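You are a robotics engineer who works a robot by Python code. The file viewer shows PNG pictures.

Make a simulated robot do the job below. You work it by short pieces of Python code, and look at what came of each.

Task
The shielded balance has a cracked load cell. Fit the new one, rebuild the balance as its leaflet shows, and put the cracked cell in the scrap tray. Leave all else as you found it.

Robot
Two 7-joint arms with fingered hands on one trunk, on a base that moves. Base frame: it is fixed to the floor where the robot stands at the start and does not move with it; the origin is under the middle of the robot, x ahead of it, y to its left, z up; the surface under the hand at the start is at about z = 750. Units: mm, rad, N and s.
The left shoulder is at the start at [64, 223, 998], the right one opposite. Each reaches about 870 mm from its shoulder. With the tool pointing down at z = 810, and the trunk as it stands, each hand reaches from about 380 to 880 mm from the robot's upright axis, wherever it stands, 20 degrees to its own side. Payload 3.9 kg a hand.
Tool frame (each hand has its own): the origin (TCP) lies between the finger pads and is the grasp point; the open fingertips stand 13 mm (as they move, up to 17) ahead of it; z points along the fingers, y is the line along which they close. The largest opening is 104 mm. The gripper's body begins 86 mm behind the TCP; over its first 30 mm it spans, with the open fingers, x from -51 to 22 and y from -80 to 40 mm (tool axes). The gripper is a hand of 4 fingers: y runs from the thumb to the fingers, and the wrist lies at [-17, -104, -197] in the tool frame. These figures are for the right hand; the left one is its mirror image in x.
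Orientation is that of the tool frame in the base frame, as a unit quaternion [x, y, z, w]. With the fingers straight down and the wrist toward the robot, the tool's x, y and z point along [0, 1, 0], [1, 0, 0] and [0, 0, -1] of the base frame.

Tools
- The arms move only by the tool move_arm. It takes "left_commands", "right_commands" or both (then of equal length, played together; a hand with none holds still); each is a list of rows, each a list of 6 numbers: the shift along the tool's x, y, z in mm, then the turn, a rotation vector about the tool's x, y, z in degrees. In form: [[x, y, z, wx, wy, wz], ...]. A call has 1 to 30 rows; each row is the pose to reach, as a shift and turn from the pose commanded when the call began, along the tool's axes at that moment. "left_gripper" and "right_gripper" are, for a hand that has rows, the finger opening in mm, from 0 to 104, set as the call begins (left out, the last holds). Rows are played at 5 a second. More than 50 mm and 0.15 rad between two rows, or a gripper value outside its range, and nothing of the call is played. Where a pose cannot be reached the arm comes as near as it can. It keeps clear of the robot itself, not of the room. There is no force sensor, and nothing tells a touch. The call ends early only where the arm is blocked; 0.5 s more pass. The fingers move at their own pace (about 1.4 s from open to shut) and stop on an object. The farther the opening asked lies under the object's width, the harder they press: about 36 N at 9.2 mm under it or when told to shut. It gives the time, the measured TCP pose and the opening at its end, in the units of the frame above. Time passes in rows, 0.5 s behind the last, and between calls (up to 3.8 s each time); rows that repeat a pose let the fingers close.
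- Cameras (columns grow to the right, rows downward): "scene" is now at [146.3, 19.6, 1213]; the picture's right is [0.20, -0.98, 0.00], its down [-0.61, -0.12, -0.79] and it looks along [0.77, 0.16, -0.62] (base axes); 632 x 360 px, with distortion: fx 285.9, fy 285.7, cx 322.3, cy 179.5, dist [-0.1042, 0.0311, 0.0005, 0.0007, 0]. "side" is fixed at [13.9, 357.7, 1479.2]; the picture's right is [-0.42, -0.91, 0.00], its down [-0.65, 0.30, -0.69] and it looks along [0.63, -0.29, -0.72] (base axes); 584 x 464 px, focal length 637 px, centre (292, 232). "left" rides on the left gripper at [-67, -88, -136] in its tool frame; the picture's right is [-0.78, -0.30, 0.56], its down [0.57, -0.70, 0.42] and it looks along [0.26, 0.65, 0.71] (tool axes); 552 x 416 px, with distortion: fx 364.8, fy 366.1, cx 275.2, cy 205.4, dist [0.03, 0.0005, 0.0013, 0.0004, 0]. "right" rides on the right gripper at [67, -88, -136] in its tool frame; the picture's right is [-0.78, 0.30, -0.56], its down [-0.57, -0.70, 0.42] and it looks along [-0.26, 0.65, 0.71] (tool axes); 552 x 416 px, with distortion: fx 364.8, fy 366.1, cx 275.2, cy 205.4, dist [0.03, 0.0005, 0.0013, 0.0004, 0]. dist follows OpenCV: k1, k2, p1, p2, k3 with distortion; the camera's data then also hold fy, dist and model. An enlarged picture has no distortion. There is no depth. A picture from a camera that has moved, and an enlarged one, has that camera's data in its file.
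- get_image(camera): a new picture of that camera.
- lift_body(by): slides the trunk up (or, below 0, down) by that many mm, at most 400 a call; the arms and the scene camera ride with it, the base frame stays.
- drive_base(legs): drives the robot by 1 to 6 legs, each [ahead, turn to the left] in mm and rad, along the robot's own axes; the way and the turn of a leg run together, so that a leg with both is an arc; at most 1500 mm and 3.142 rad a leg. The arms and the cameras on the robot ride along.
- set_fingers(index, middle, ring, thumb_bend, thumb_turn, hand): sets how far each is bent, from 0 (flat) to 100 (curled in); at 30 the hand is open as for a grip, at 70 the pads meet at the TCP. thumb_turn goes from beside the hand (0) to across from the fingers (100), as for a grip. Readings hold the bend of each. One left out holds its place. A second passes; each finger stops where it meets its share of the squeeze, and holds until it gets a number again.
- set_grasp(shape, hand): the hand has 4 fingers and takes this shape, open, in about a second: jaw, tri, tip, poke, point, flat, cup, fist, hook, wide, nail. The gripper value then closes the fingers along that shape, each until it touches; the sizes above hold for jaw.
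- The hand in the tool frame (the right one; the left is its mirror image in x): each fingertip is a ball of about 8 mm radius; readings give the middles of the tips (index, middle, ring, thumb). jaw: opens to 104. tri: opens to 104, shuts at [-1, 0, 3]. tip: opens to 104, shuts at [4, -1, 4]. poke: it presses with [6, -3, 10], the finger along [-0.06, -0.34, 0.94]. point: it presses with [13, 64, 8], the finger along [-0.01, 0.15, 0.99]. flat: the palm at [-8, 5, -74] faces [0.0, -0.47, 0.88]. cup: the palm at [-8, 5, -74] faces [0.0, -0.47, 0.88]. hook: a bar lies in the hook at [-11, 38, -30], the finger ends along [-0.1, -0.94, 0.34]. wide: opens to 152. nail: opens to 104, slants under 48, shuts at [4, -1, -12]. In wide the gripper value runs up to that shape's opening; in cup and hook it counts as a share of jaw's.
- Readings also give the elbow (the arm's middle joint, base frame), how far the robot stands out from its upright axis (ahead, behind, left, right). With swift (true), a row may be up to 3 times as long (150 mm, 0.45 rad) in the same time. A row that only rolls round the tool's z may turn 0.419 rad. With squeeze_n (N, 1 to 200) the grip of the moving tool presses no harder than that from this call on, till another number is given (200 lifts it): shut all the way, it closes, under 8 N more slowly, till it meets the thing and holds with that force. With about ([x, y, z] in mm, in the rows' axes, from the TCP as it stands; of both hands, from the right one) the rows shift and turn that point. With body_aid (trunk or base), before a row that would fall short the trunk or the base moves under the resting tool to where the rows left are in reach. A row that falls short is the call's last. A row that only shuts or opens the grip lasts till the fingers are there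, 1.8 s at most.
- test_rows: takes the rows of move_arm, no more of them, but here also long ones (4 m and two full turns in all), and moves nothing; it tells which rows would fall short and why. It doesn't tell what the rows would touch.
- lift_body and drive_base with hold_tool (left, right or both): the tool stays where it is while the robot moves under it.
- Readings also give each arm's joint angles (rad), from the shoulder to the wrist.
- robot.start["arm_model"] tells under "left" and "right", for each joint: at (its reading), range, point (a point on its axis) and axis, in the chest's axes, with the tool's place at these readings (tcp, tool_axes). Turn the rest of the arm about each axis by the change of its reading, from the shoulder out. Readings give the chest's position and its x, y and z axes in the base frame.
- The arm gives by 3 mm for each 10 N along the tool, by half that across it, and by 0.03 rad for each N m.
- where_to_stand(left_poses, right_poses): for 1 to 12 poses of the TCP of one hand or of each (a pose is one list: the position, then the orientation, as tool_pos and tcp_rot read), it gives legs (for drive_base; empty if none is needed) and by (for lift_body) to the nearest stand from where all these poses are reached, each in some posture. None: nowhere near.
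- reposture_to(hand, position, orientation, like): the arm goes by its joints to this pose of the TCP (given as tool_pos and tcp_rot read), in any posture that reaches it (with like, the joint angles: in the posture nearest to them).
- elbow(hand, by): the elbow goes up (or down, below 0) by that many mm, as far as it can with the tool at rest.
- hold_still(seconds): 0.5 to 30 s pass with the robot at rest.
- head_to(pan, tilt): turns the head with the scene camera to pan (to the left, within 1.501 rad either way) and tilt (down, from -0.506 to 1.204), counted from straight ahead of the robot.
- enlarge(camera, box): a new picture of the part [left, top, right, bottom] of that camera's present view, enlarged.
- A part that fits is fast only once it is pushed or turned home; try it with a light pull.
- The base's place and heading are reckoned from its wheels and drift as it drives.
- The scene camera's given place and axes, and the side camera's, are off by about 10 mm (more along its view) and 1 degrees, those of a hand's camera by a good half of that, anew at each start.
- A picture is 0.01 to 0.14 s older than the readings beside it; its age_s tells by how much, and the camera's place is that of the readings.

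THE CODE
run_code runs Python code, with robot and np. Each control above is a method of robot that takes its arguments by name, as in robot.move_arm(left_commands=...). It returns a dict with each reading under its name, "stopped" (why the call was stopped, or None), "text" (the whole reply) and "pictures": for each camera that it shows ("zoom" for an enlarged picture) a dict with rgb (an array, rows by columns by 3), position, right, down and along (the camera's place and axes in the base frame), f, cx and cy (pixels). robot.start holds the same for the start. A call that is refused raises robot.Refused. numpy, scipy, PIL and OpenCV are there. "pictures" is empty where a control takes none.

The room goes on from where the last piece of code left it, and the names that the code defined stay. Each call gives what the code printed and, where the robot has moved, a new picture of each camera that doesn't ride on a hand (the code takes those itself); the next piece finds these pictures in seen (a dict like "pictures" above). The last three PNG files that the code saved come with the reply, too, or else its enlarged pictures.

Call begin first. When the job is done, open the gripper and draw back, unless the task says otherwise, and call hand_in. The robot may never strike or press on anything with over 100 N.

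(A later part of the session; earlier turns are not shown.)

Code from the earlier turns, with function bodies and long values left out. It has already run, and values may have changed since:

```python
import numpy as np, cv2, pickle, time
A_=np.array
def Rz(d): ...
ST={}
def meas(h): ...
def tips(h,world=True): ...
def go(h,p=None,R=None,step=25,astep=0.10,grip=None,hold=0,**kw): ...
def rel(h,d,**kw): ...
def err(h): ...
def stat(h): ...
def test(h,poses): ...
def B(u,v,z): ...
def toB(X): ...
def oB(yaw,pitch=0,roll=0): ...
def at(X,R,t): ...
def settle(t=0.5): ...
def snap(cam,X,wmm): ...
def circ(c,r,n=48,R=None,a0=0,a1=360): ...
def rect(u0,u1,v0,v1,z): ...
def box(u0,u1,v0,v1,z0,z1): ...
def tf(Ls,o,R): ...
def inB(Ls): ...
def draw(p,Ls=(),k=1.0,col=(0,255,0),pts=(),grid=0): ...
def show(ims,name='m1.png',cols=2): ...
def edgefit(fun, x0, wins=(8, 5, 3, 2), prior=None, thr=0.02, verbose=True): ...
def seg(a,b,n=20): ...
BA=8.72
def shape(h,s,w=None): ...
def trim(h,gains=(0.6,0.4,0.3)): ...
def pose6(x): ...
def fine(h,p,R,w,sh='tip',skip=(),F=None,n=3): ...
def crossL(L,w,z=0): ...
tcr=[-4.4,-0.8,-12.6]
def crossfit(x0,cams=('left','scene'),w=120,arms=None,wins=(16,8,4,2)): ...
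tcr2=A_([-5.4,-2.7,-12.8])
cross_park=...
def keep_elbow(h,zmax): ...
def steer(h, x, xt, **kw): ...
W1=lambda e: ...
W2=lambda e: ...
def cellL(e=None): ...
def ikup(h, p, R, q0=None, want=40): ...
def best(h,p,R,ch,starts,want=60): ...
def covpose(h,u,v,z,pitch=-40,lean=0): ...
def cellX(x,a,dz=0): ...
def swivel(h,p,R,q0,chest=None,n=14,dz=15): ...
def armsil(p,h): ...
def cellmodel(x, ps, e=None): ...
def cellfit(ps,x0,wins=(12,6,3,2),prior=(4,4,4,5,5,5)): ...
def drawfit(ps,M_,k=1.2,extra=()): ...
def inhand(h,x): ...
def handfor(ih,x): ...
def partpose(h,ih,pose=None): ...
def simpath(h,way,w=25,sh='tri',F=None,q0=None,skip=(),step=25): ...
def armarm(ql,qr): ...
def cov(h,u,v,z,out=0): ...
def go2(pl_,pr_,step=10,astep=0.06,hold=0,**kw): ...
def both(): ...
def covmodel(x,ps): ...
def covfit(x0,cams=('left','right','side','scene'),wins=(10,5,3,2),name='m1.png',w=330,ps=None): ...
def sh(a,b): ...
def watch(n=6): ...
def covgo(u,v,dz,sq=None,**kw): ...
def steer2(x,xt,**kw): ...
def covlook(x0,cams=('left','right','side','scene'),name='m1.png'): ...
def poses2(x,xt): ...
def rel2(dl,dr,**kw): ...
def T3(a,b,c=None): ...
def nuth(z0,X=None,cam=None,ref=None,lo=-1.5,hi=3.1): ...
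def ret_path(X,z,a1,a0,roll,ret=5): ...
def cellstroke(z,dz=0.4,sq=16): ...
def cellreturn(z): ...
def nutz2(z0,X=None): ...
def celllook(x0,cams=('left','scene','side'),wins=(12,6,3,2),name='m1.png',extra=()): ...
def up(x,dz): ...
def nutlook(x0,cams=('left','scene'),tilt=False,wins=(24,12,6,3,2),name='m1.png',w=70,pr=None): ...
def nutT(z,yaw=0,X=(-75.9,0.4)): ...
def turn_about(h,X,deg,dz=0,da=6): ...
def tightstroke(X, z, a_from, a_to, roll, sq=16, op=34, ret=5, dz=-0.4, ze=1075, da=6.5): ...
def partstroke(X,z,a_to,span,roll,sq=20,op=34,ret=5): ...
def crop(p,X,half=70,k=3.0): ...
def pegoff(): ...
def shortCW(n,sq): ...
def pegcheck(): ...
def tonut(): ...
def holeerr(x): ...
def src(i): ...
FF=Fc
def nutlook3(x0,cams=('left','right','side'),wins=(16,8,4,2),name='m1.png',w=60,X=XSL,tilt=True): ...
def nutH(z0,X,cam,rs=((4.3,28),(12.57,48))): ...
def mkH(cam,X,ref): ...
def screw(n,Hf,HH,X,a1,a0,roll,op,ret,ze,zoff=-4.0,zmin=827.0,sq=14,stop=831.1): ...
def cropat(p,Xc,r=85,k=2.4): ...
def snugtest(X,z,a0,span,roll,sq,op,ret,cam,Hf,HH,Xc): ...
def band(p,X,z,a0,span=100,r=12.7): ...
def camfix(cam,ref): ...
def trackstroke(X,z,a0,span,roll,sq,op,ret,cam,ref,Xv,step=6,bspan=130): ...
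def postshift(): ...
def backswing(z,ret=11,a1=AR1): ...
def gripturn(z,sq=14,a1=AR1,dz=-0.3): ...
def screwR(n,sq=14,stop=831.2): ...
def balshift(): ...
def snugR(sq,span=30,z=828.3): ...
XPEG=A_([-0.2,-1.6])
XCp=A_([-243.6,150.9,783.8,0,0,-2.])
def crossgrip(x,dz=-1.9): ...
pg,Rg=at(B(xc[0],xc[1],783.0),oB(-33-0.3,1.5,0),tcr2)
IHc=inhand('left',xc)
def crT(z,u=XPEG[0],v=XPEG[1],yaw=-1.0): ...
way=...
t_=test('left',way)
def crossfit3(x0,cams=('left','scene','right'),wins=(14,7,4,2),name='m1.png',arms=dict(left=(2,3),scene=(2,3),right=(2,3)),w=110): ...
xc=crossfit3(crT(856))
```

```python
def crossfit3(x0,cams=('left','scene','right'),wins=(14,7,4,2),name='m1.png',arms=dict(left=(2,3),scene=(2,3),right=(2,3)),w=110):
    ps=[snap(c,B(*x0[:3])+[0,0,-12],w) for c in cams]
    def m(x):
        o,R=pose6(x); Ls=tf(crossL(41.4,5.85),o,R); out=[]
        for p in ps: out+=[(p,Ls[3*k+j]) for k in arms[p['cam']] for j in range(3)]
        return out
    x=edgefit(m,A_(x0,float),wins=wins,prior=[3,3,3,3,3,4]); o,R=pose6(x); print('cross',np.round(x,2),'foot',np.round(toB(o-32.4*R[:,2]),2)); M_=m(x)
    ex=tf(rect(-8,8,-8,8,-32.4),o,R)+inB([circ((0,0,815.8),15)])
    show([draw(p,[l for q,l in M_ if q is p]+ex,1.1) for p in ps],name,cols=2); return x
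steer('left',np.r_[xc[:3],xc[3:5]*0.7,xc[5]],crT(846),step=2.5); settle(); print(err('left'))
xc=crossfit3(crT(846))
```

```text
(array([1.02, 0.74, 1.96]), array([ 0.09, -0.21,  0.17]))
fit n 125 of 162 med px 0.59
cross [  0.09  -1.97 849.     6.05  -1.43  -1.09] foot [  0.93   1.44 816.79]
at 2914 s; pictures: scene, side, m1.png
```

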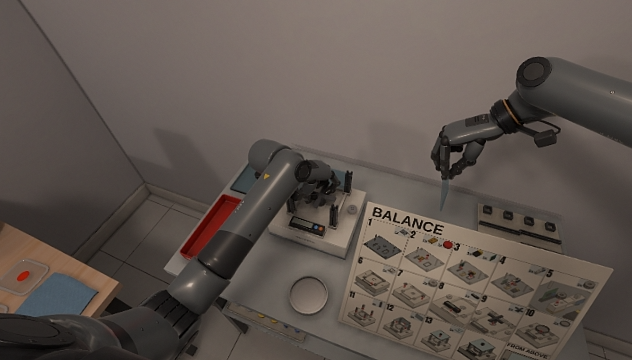

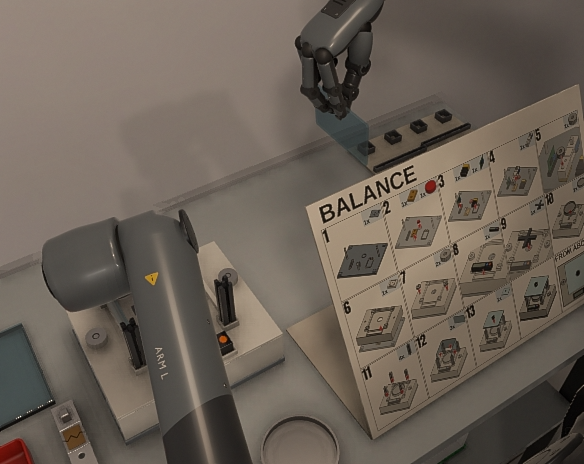

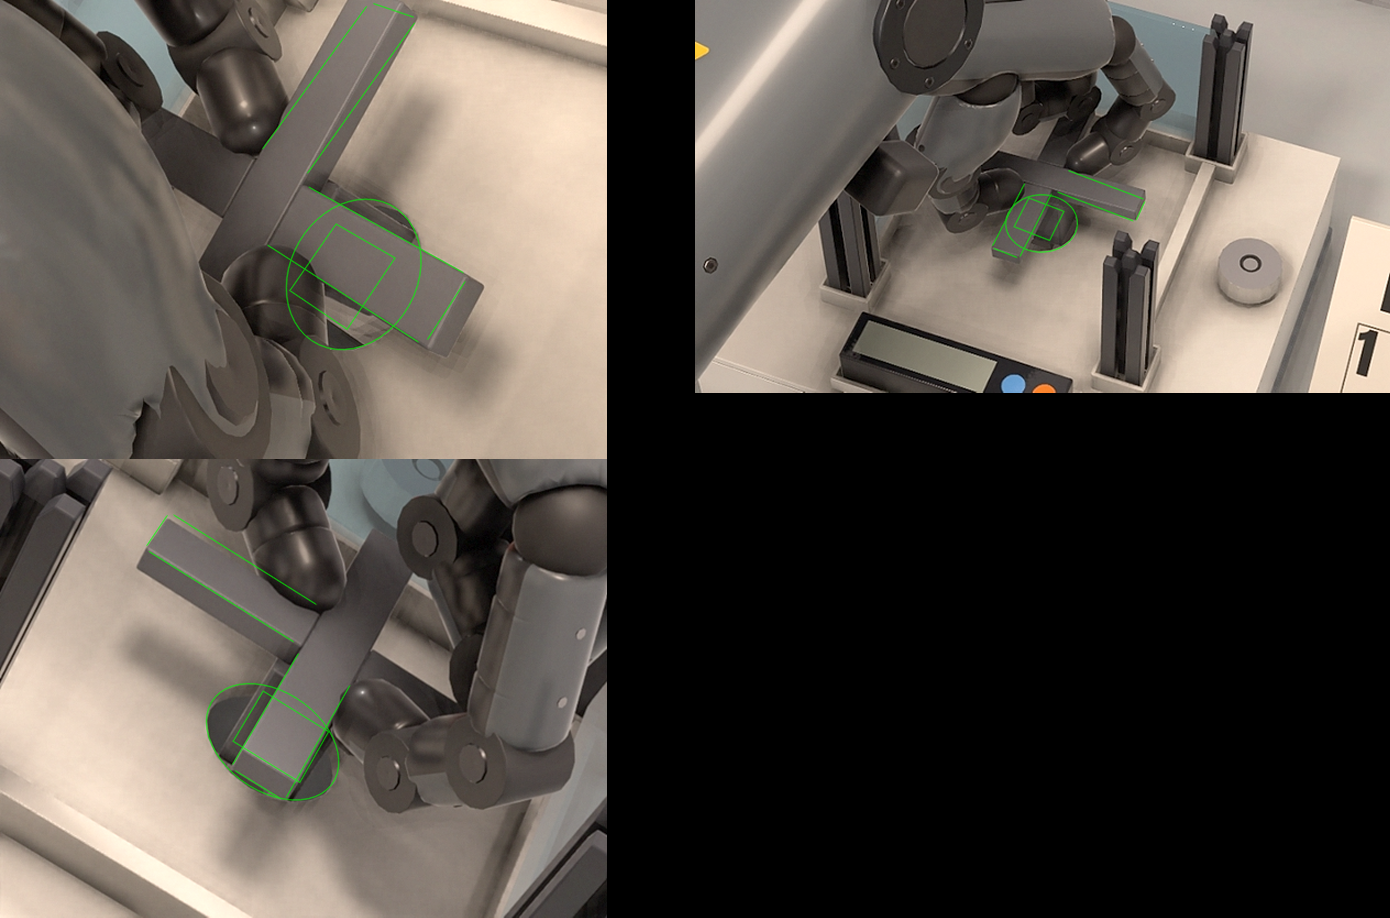

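```python
x0=crT(848.0); x0[:2]+=[0.9,0.5]
xc=crossfit3(x0,wins=(6,4,2)); print(np.round(partpose('left',IHc,meas('left')),2))
```

```text
fit n 151 of 162 med px 0.52
cross [  0.05  -1.89 847.9   -3.24  -0.74  -1.09] foot [  0.45  -3.72 815.56]
[ -0.06  -0.33 847.42  -0.5    0.01  -1.9 ]
at 2914 s; pictures: m1.png
```

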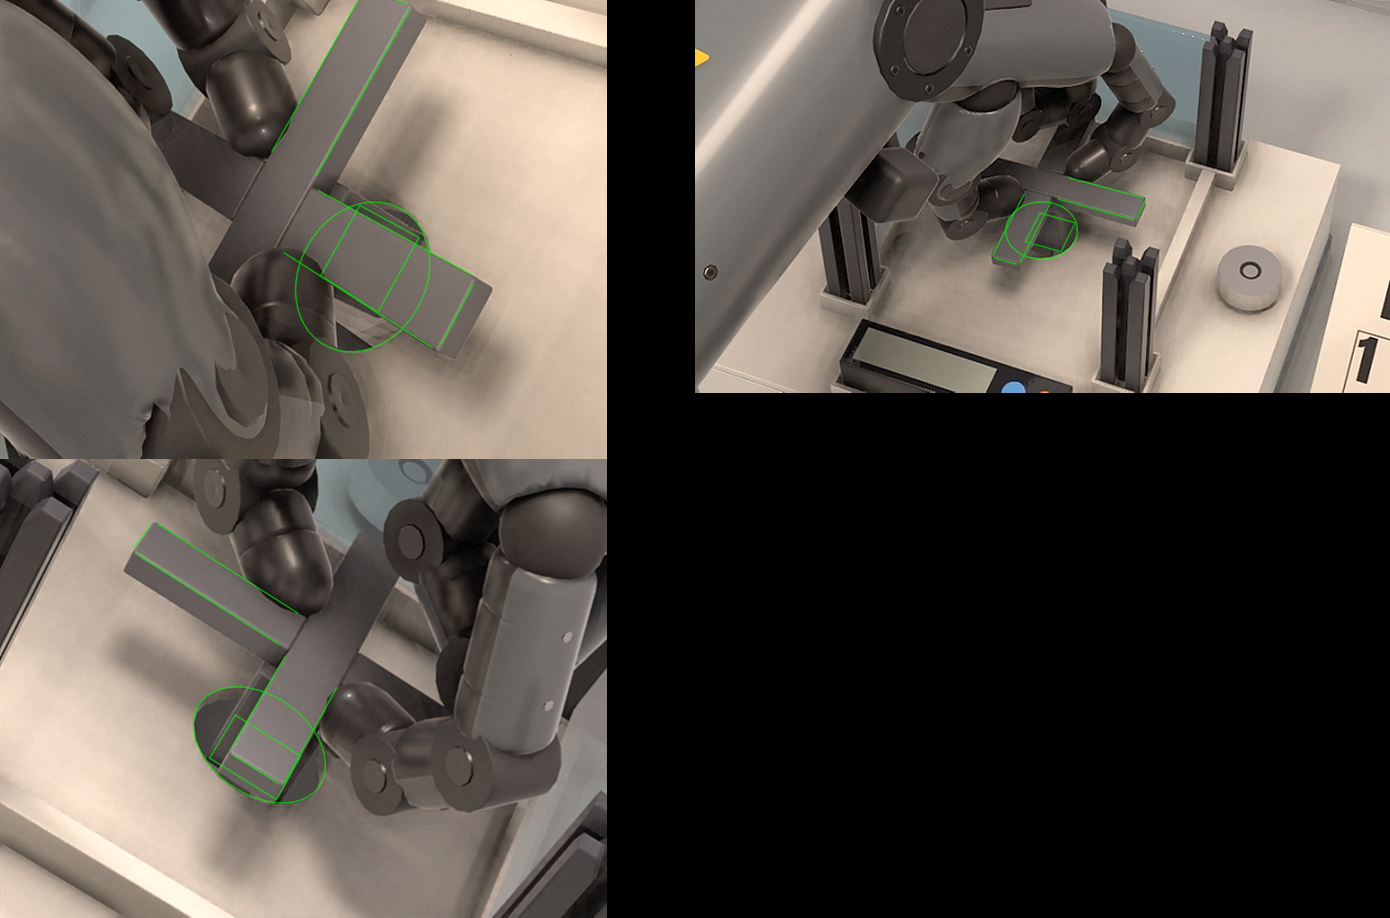

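```python
ps=[snap(c,B(0,-2,822),55) for c in('left','scene','right')]
xa=xc.copy(); xb=np.r_[xc[:3],0,0,xc[5]]
def stemL(x): o,R=pose6(x); return tf(box(-8,8,-8,8,-32.4,-6),o,R)
show([draw(p,[],1.1) for p in ps]+[draw(p,stemL(xb),1.1) for p in ps][2:],cols=2)
```

```text
at 2914 s; pictures: m1.png
```

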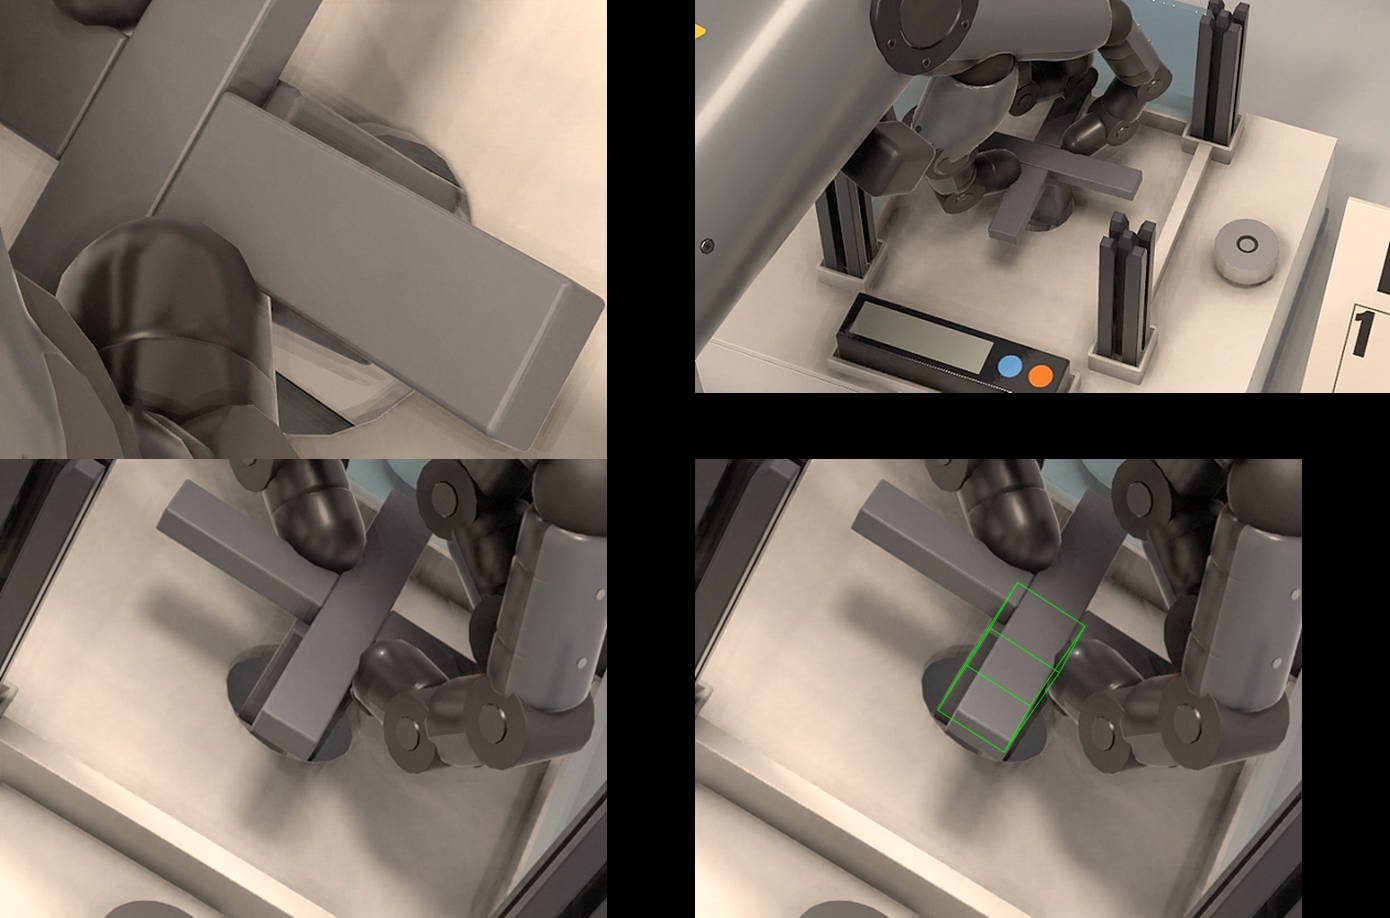

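```python
psx={c:snap(c,B(0,-2,838),115) for c in('left','scene','right')}
def cfit(cams,x0,wins=(5,3,2),prior=[3,3,3,3,3,4]):
    def m(x):
        o,R=pose6(x); Ls=tf(crossL(41.4,5.85),o,R); out=[]
        for c in cams:
            out+=[(psx[c],Ls[3*k+j]) for k in (2,3) for j in range(3)]
        return out
    x=edgefit(m,A_(x0,float),wins=wins,prior=prior); o,R=pose6(x); print(cams,np.round(x,2),'foot',np.round(toB(o-32.4*R[:,2]),2)); return x,m(x)
for x0 in (xc,np.r_[0,-1,847.5,0,0,-1]):
    for cams in(('left',),('left','scene'),('left','right'),('scene','right')):
        x,M_=cfit(cams,x0)
x,M_=cfit(('left','scene'),np.r_[0,-1,847.5,0,0,-1])
o,R=pose6(x); show([draw(psx[c],tf(crossL(41.4,5.85),o,R)+stemL(x),1.2) for c in psx],cols=2)
```

```text
fit n 60 of 54 med px 0.13
('left',) [ -0.06  -1.84 847.89  -3.31  -0.55  -0.95] foot [  0.23  -3.71 815.54]
fit n 104 of 108 med px 0.47
('left', 'scene') [ -0.39  -1.75 848.35  -3.    -0.29  -0.83] foot [ -0.23  -3.44 816.  ]
fit n 110 of 108 med px 0.23
('left', 'right') [  0.04  -1.88 847.83  -3.28  -0.72  -1.03] foot [  0.43  -3.74 815.49]
fit n 109 of 108 med px 0.37
('scene', 'right') [  0.21  -2.65 848.46  -3.4   -1.05  -1.53] foot [  0.77  -4.58 816.13]
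fit n 60 of 54 med px 0.13
('left',) [ -0.07  -1.85 847.91  -3.29  -0.54  -0.97] foot [  0.22  -3.7  815.57]
fit n 107 of 108 med px 0.43
('left', 'scene') [ -0.52  -1.71 848.54  -2.9   -0.21  -0.81] foot [ -0.42  -3.35 816.18]
fit n 110 of 108 med px 0.26
('left', 'right') [  0.04  -1.88 847.84  -3.27  -0.72  -1.03] foot [  0.43  -3.73 815.49]
fit n 108 of 108 med px 0.38
('scene', 'right') [  0.19  -2.71 848.51  -3.39  -1.05  -1.51] foot [  0.75  -4.63 816.17]
fit n 107 of 108 med px 0.43
('left', 'scene') [ -0.52  -1.71 848.54  -2.9   -0.21  -0.81] foot [ -0.42  -3.35 816.18]
at 2914 s; pictures: m1.png
```

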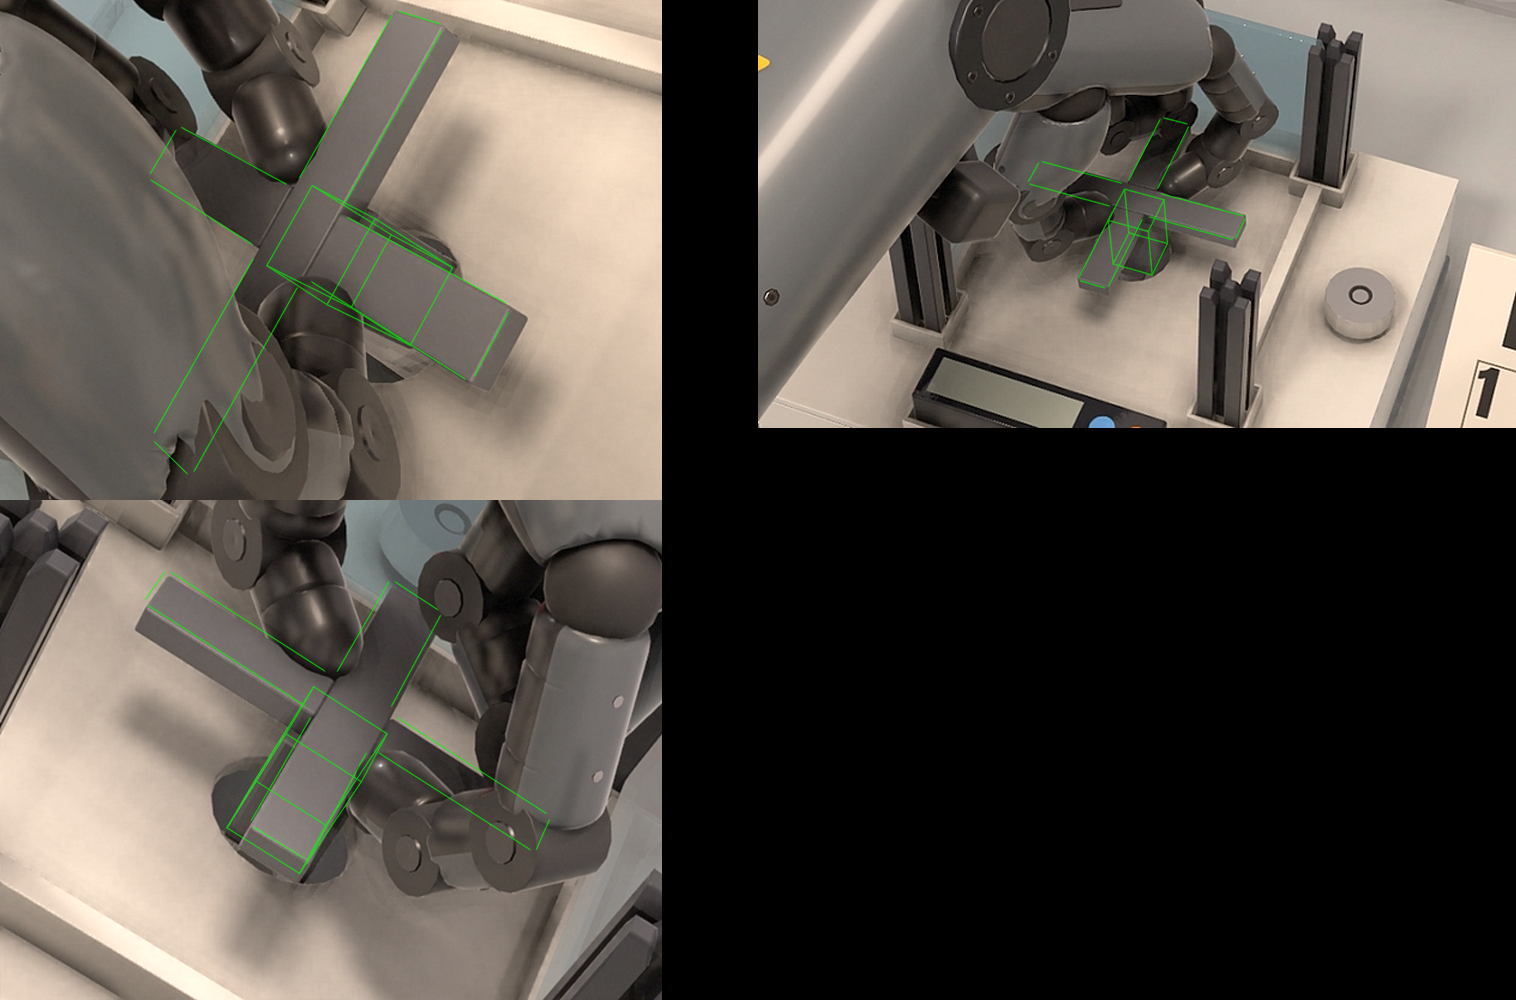

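```python
rel('left',[0,0,4],step=2); settle(); x0=up(xc,3); xc=crossfit3(x0,wins=(8,4,2),name='m0.png'); print(err('left'))
pgo=partpose('left',IHc,meas('left')); print(np.round(pgo,2))
o,R=pose6(xc); pm,Rm=meas('left'); IHc=(Rm.T@(o-pm),Rm.T@R)
pn,Rn=handfor(IHc,crT(850)); print(fine('left',pn,Rn,20,'tip',F=FF,skip=('cover',)),fine('left',pn-[0,0,23],Rn,20,'tip',F=FF,skip=()))
go('left',pn,Rn,step=1.5,astep=0.015); trim('left',(0.4,)); xc=crossfit3(crT(850),wins=(8,4,2)); print(err('left'))
```

```text
fit n 150 of 162 med px 0.39
cross [ -0.35  -2.29 849.73  -1.99  -0.72  -1.09] foot [  0.04  -3.42 817.35]
(array([ 0.12, -0.66,  0.36]), array([0.22, 0.01, 0.16]))
[ -1.12  -1.61 849.83  -0.34   0.21  -1.9 ]
[(3.5, 'paneB'), (18.9, 'paneL'), (22.1, 'post-11')] [(-14.5, 'cover'), (3.0, 'paneB'), (15.8, 'post-11')]
fit n 145 of 162 med px 0.58
cross [  0.54  -2.25 850.32   1.94  -0.05  -1.57] foot [  0.58  -1.16 817.94]
(array([-0.54,  0.31, -0.5 ]), array([-0.08,  0.04, -0.09]))
at 2917 s; pictures: scene, side, m0.png, m1.png
```

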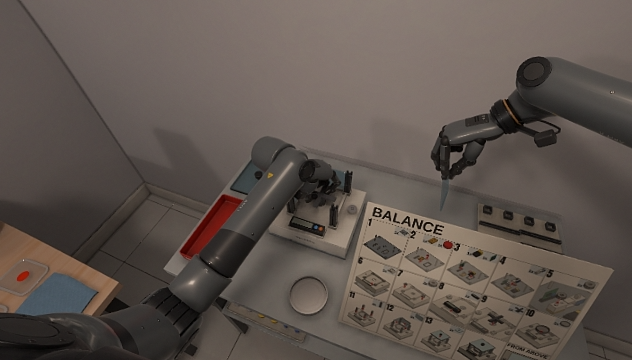

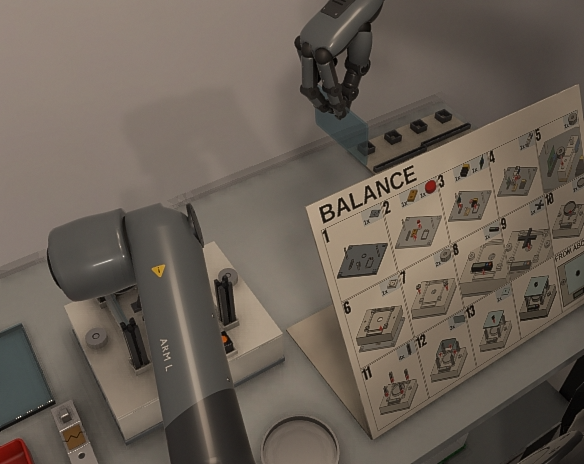

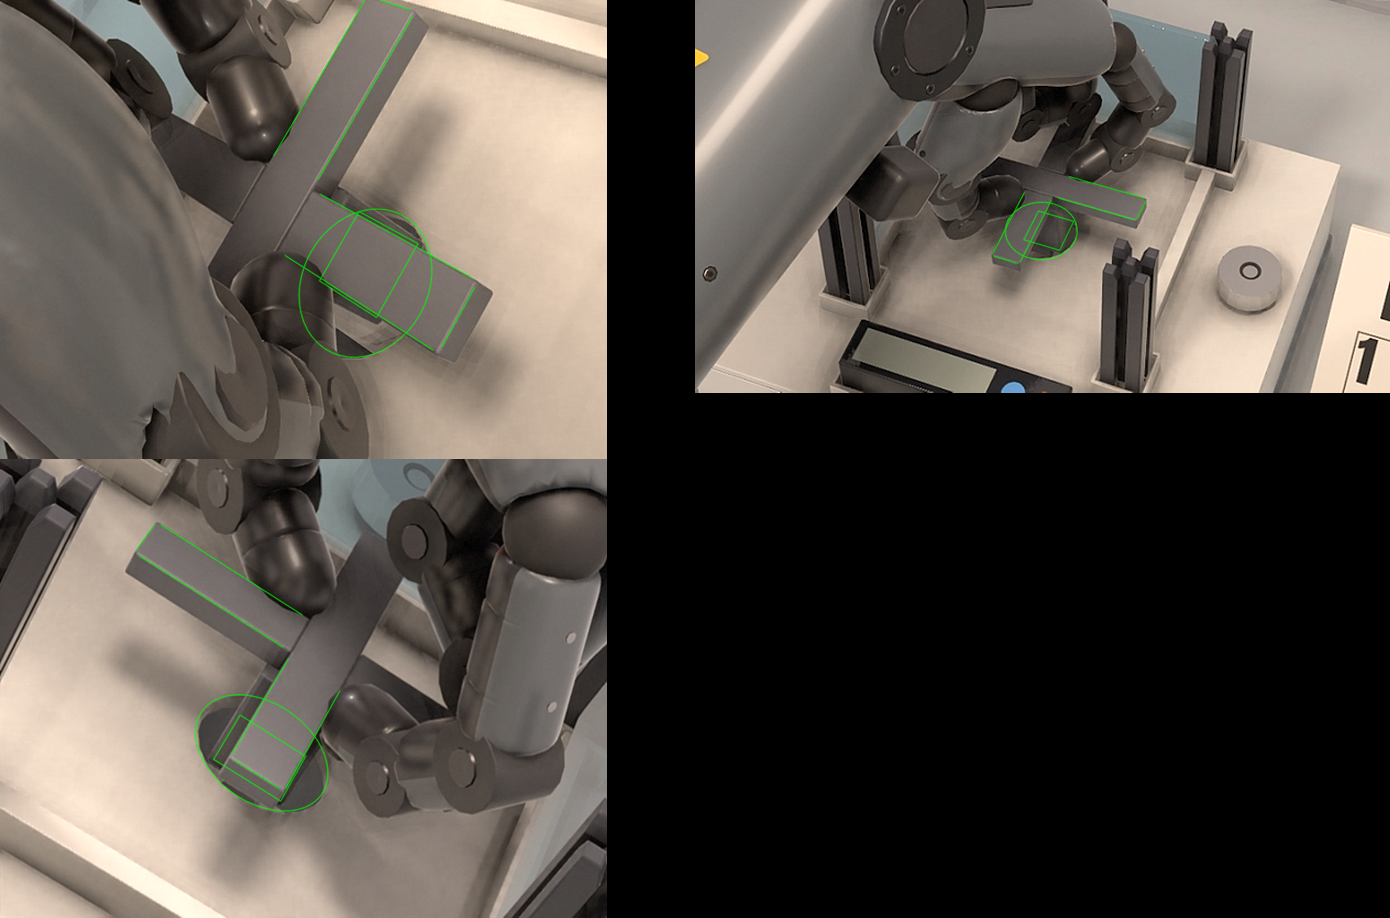

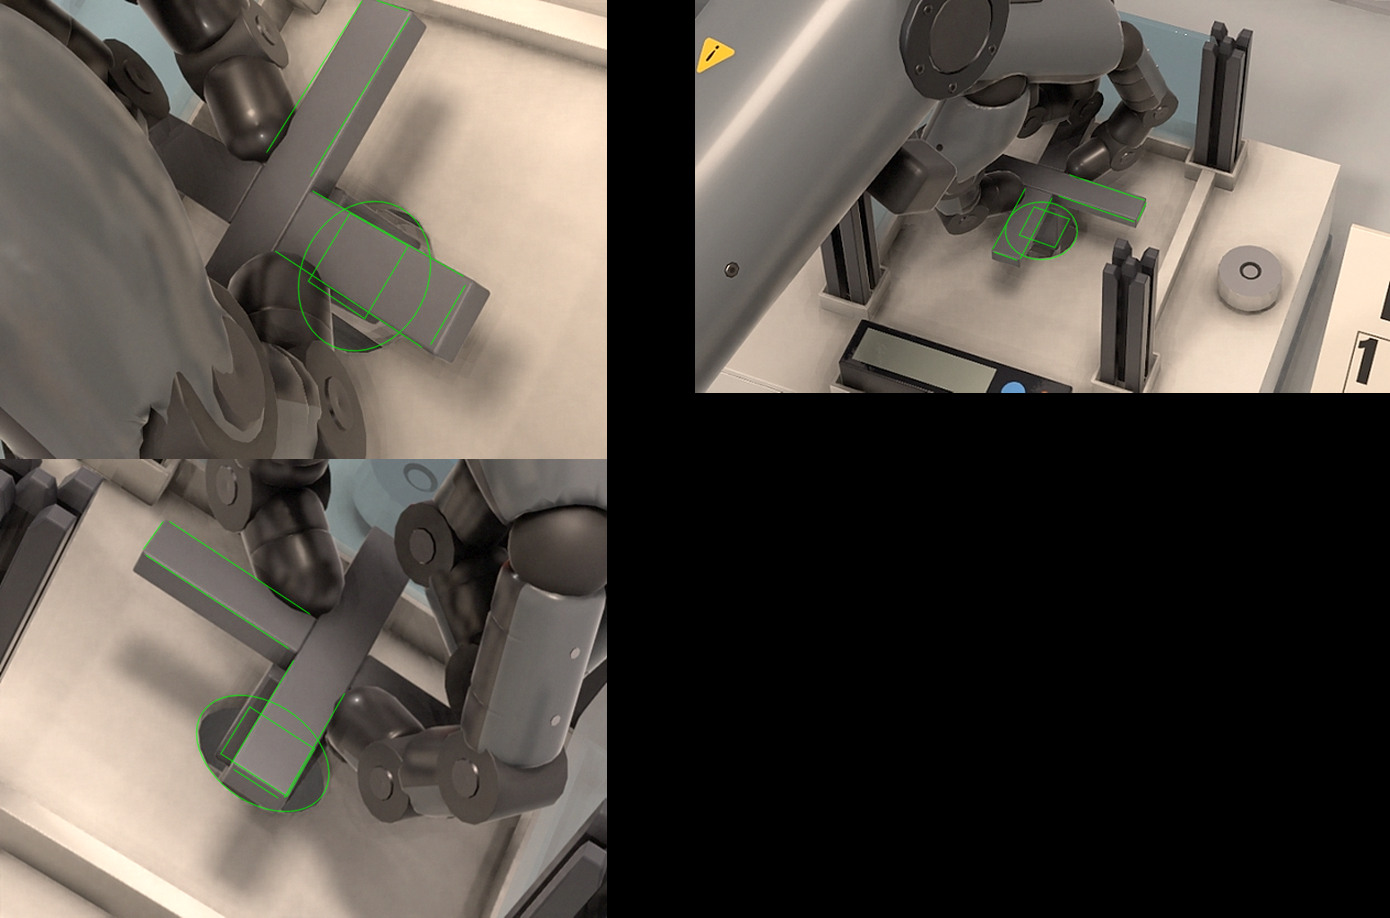

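```python
def crossjoint(x0,hs=8.6,name='m1.png',wins=(7,4,2),stem=True):
    ps={c:snap(c,B(*x0[:3])+[0,0,-10],w_) for c,w_ in(('left',112),('scene',110),('right',100))}
    arcs=dict(left=((-135,-95),(115,175)),scene=((150,250),),right=((120,235),(-65,-5)))
    def m(x):
        o,R=pose6(x[:6]); Ls=tf(crossL(41.4,5.85),o,R); out=[]; s=x[6]
        for i,(c,p) in enumerate(ps.items()):
            d=x[7+2*i]*p['right']+x[8+2*i]*p['down']
            L=[Ls[3*k+j] for k in (2,3) for j in range(3)]
            if c!='scene': L+=inB([circ((0,0,815.8),14.85,12,a0=a,a1=b) for a,b in arcs[c]])
            if stem and c=='left': L+=tf([seg((s,-s,-12),(s,-s,-31),10),seg((-s,s,-19),(-s,s,-31),8)],o,R)
            if stem and c=='right': L+=tf([seg((-s,s,-22),(-s,s,-31),6),seg((-s,-s,-14),(-s,-s,-31),8)],o,R)[1:]
            out+=[(p,l+d) for l in L]
        return out
    x=edgefit(m,np.r_[x0,hs,np.zeros(6)],wins=wins,prior=[3,3,3,3,3,4,.7]+[.6]*6); o,R=pose6(x[:6]); print('cross',np.round(x,2),'foot',np.round(toB(o-32.4*R[:,2]),2)); M_=m(x)
    show([draw(p,[l for q,l in M_ if q is p],1.25) for p in (ps['left'],ps['right'])],name,cols=2); return x
xj=crossjoint(np.r_[0.3,-2,850.2,0,0,-1.3])
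```

```text
fit n 237 of 243 med px 0.42
cross [  0.26  -2.38 850.46  -0.35   0.16  -1.61   9.35   0.84   0.47  -0.23  -0.1    0.25   0.27] foot [  0.17  -2.58 818.06]
at 2917 s; pictures: m1.png
```

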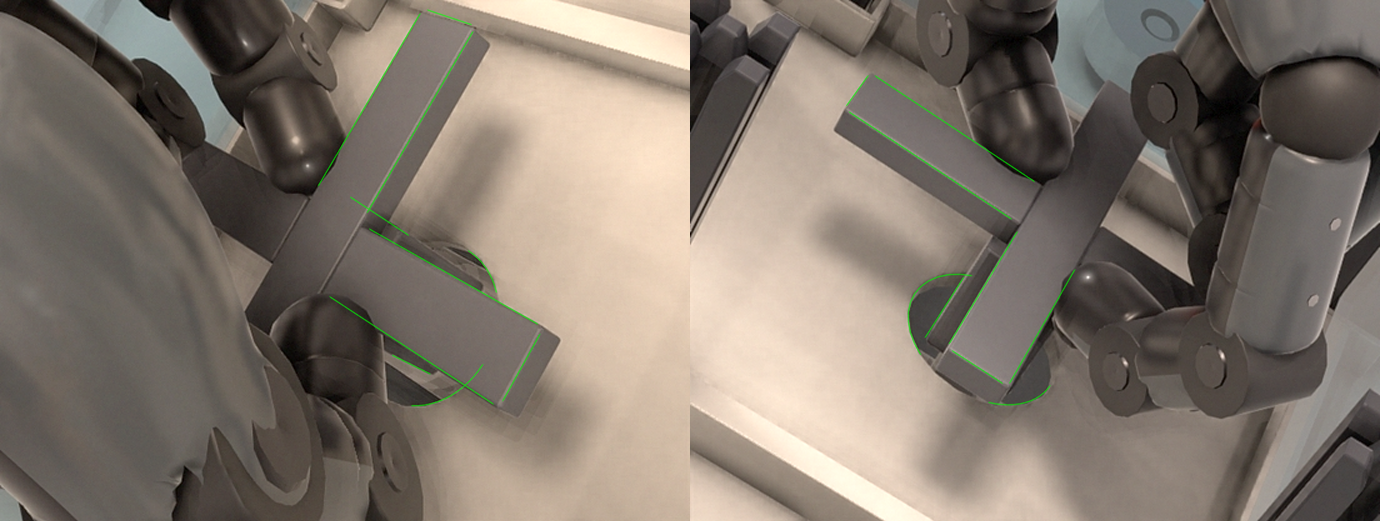

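```python
def crossjoint(x0,hs=9.0,name='m1.png',wins=(7,4,2),stem=True):
    ps={c:snap(c,B(*x0[:3])+[0,0,-10],w_) for c,w_ in(('left',112),('scene',110),('right',100))}
    def m(x):
        o,R=pose6(x[:6]); Ls=tf(crossL(41.4,5.85),o,R); out=[]
        for i,(c,p) in enumerate(ps.items()):
            d=x[6+2*i]*p['right']+x[7+2*i]*p['down']
            L=[Ls[3*k+j] for k in (2,3) for j in range(3)]
            if c!='scene' and x0[2]>838: L+=inB([circ((0,0,815.8),14.85,12,a0=a,a1=b) for a,b in dict(left=((-135,-95),(115,160)),right=((130,235),(-65,-20)))[c]])
            out+=[(p,l+d) for l in L]
        return out
    x=edgefit(m,np.r_[x0[:6],np.zeros(6)],wins=wins,prior=[3,3,3,3,3,4]+[.6]*6); o,R=pose6(x[:6]); print('cross',np.round(x,2),'foot',np.round(toB(o-32.4*R[:,2]),2)); M_=m(x)
    show([draw(p,[l for q,l in M_ if q is p],1.25) for p in (ps['left'],ps['right'])],name,cols=2); return x[:6]
rel('left',Rz(BA)@[-0.4,1.4,0]+[0,0,-1],step=1); settle(); xj=crossjoint(np.r_[0,-1.4,849.5,0,0,-1.5],name='m0.png'); print(err('left'))
d=XPEG+[0,0.2]-xj[:2]
rel('left',Rz(BA)@[d[0]*0.7,d[1]*0.7,0]+[0,0,-6],step=1.2); settle(); xj=crossjoint(np.r_[0,-1.4,xj[2]-6,0,0,-1.5]); print(err('left'))
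```

```text
fit n 209 of 214 med px 0.26
cross [  0.06  -1.16 850.01   0.05   0.37  -1.08   0.03   0.01  -0.14  -0.1    0.25   0.32] foot [ -0.15  -1.13 817.61]
(array([ 1.17, -0.21,  0.2 ]), array([-0.08,  0.04, -0.09]))
fit n 213 of 214 med px 0.22
cross [ -0.32  -1.49 843.47   0.17   0.4   -1.01  -0.6   -0.24  -0.04  -0.1    0.28   0.29] foot [ -0.55  -1.39 811.07]
(array([ 2.12, -0.52,  0.5 ]), array([-0.08,  0.04, -0.09]))
at 2920 s; pictures: scene, side, m0.png, m1.png
```

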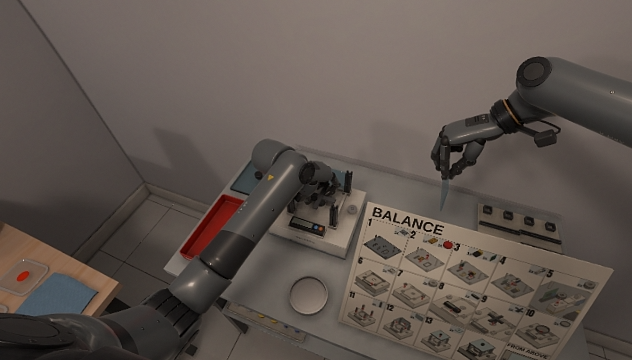

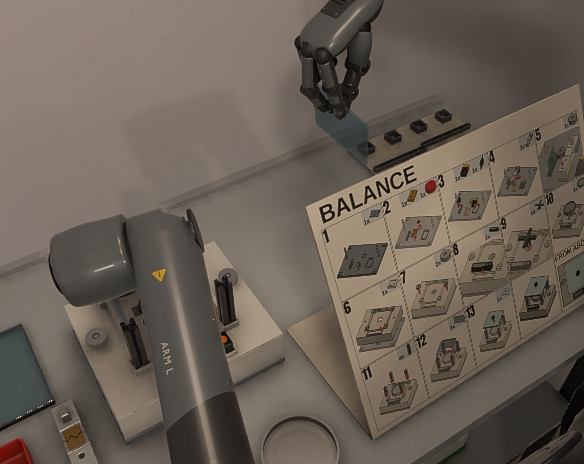

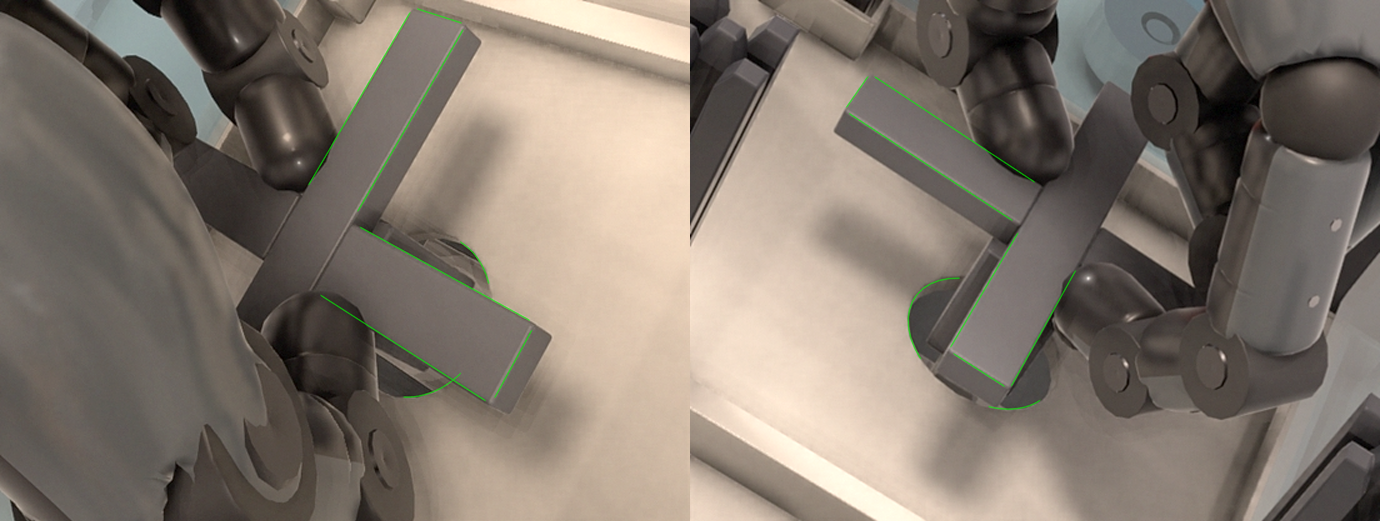

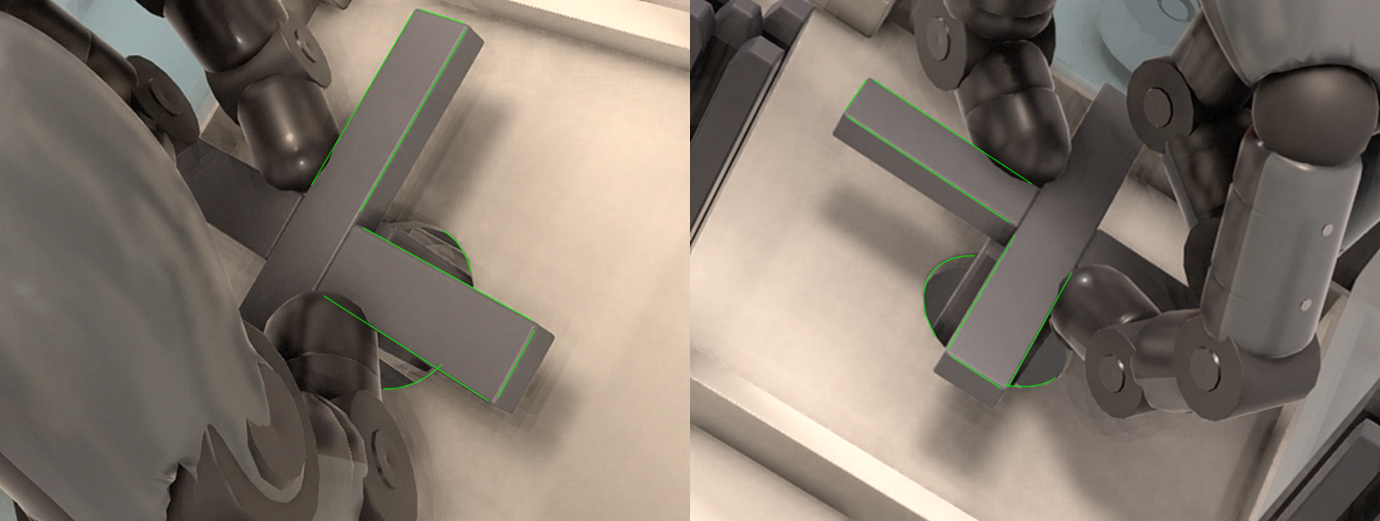

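```python
rel('left',Rz(BA)@[0.2,-0.1,0]+[0,0,-6],step=1.2); settle(); xj=crossjoint(np.r_[-0.3,-1.5,xj[2]-6,0,0,-1],name='m0.png'); print(err('left'))
if xj[2]<838.6 and np.hypot(xj[3],xj[4])<3:
    rel('left',[0,0,-6],step=1.2); settle(); xj=crossjoint(np.r_[-0.3,-1.5,xj[2]-6,0,0,-1]); print(err('left'),np.round([toB(t) for t in tips('left')[[0,3]]],1))
```

```text
fit n 165 of 162 med px 0.23
cross [ -0.16  -1.21 837.31  -0.17  -0.01  -0.05   0.65  -0.16  -0.11  -0.07   0.08  -0.01] foot [ -0.15  -1.31 804.91]
(array([ 0.41, -0.55,  0.5 ]), array([-0.08,  0.04, -0.09]))
fit n 168 of 162 med px 0.23
cross [  0.07  -0.87 831.38  -0.43   0.25   0.23   0.61  -0.06   0.03  -0.22  -0.02  -0.23] foot [ -0.07  -1.12 798.98]
(array([ 0.51, -0.45, -0.4 ]), array([-0.08,  0.04, -0.09])) [[ 12.9 -13.9 829.8]
 [-13.   10.9 831.3]]
at 2924 s; pictures: scene, side, m0.png, m1.png
```

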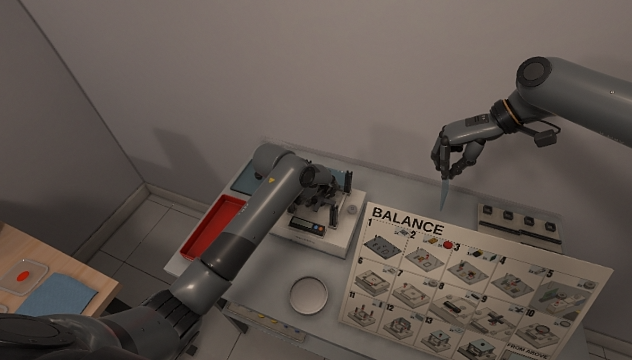

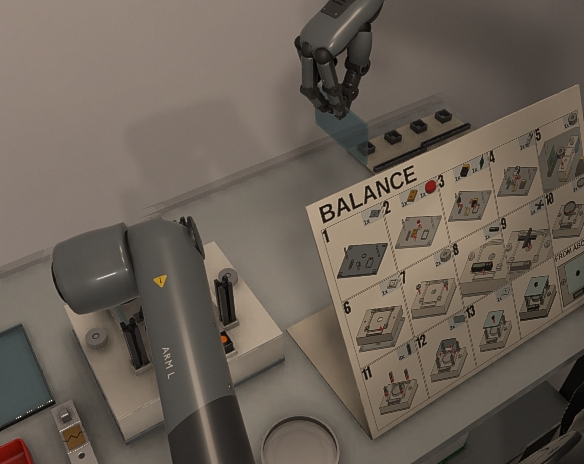

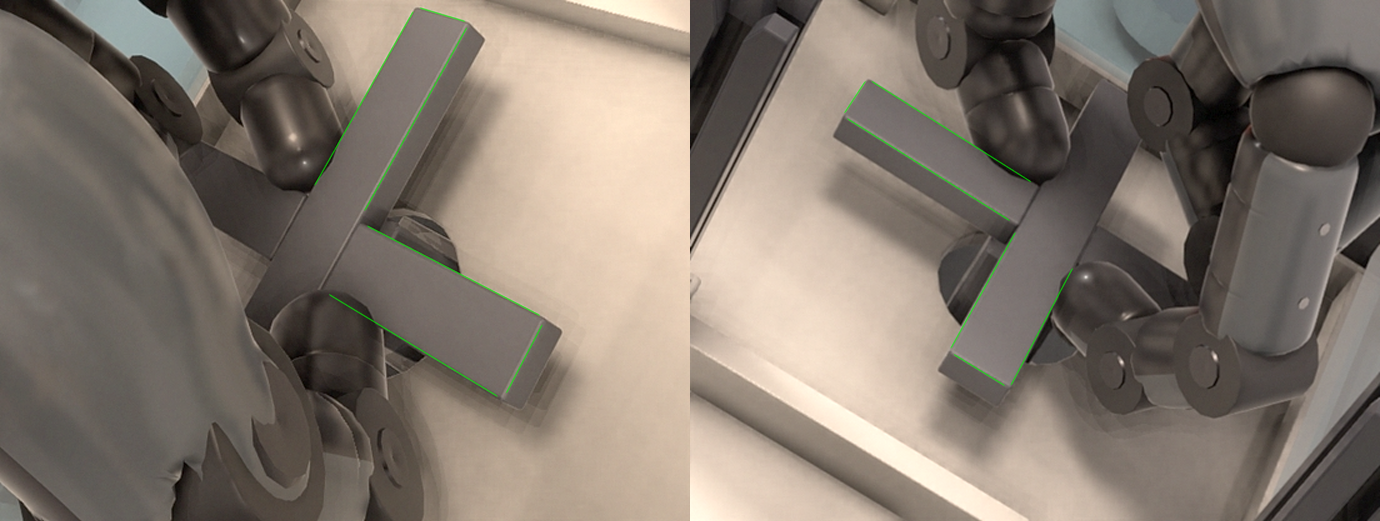

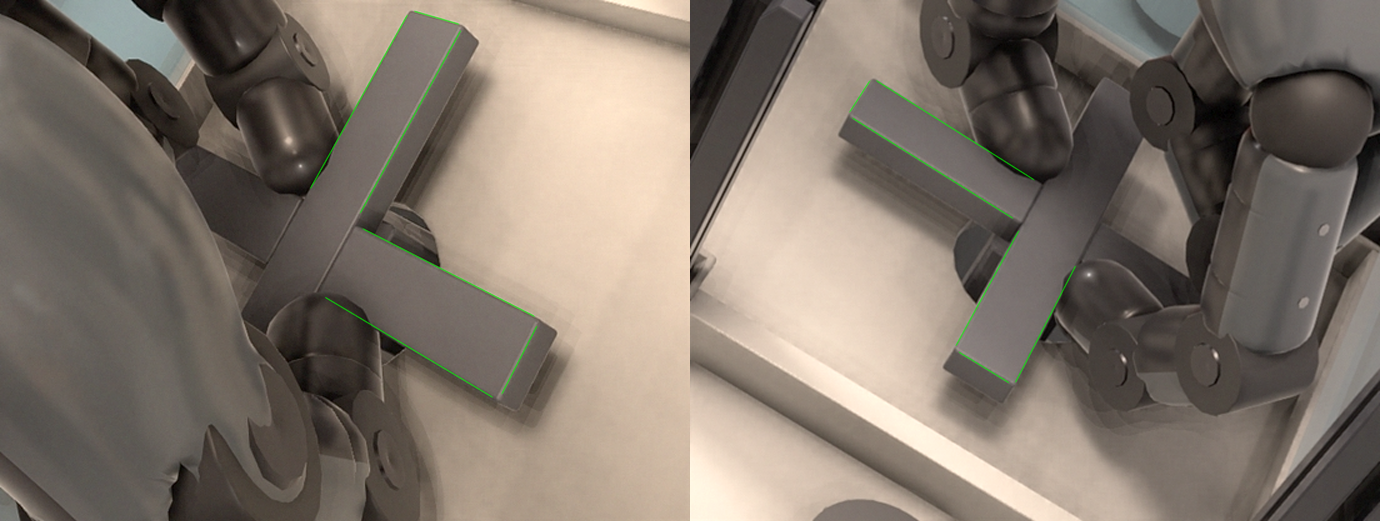

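```python
rel('left',[0,0,-5.0],step=1.0); settle(); xj=crossjoint(np.r_[0,-1.1,827,0,0,0],name='m0.png'); print(err('left'),np.round([toB(t) for t in tips('left')[[0,3]]],1))
if xj[2]<828:
    go('left',grip=36,hold=3); settle(); rel('left',[0,0,14],step=3); settle(); xj=crossjoint(np.r_[0,-1.1,827,0,0,0])
```

```text
fit n 165 of 162 med px 0.23
cross [  0.12  -1.84 826.45  -0.83   0.28   0.24   0.48   0.06   0.2   -0.01   0.59  -1.65] foot [ -0.04  -2.31 794.06]
(array([ 0.71, -0.55, -0.2 ]), array([ 0.02,  0.1 , -0.08])) [[ 13.1 -14.1 824.9]
 [-12.8  10.7 826.5]]
fit n 168 of 162 med px 0.24
cross [ -0.38  -1.5  826.95   0.01  -0.38   1.52   0.06  -0.71  -0.04  -0.12  -0.14  -0.21] foot [ -0.17  -1.49 794.55]
at 2931 s; pictures: scene, side, m0.png, m1.png
```

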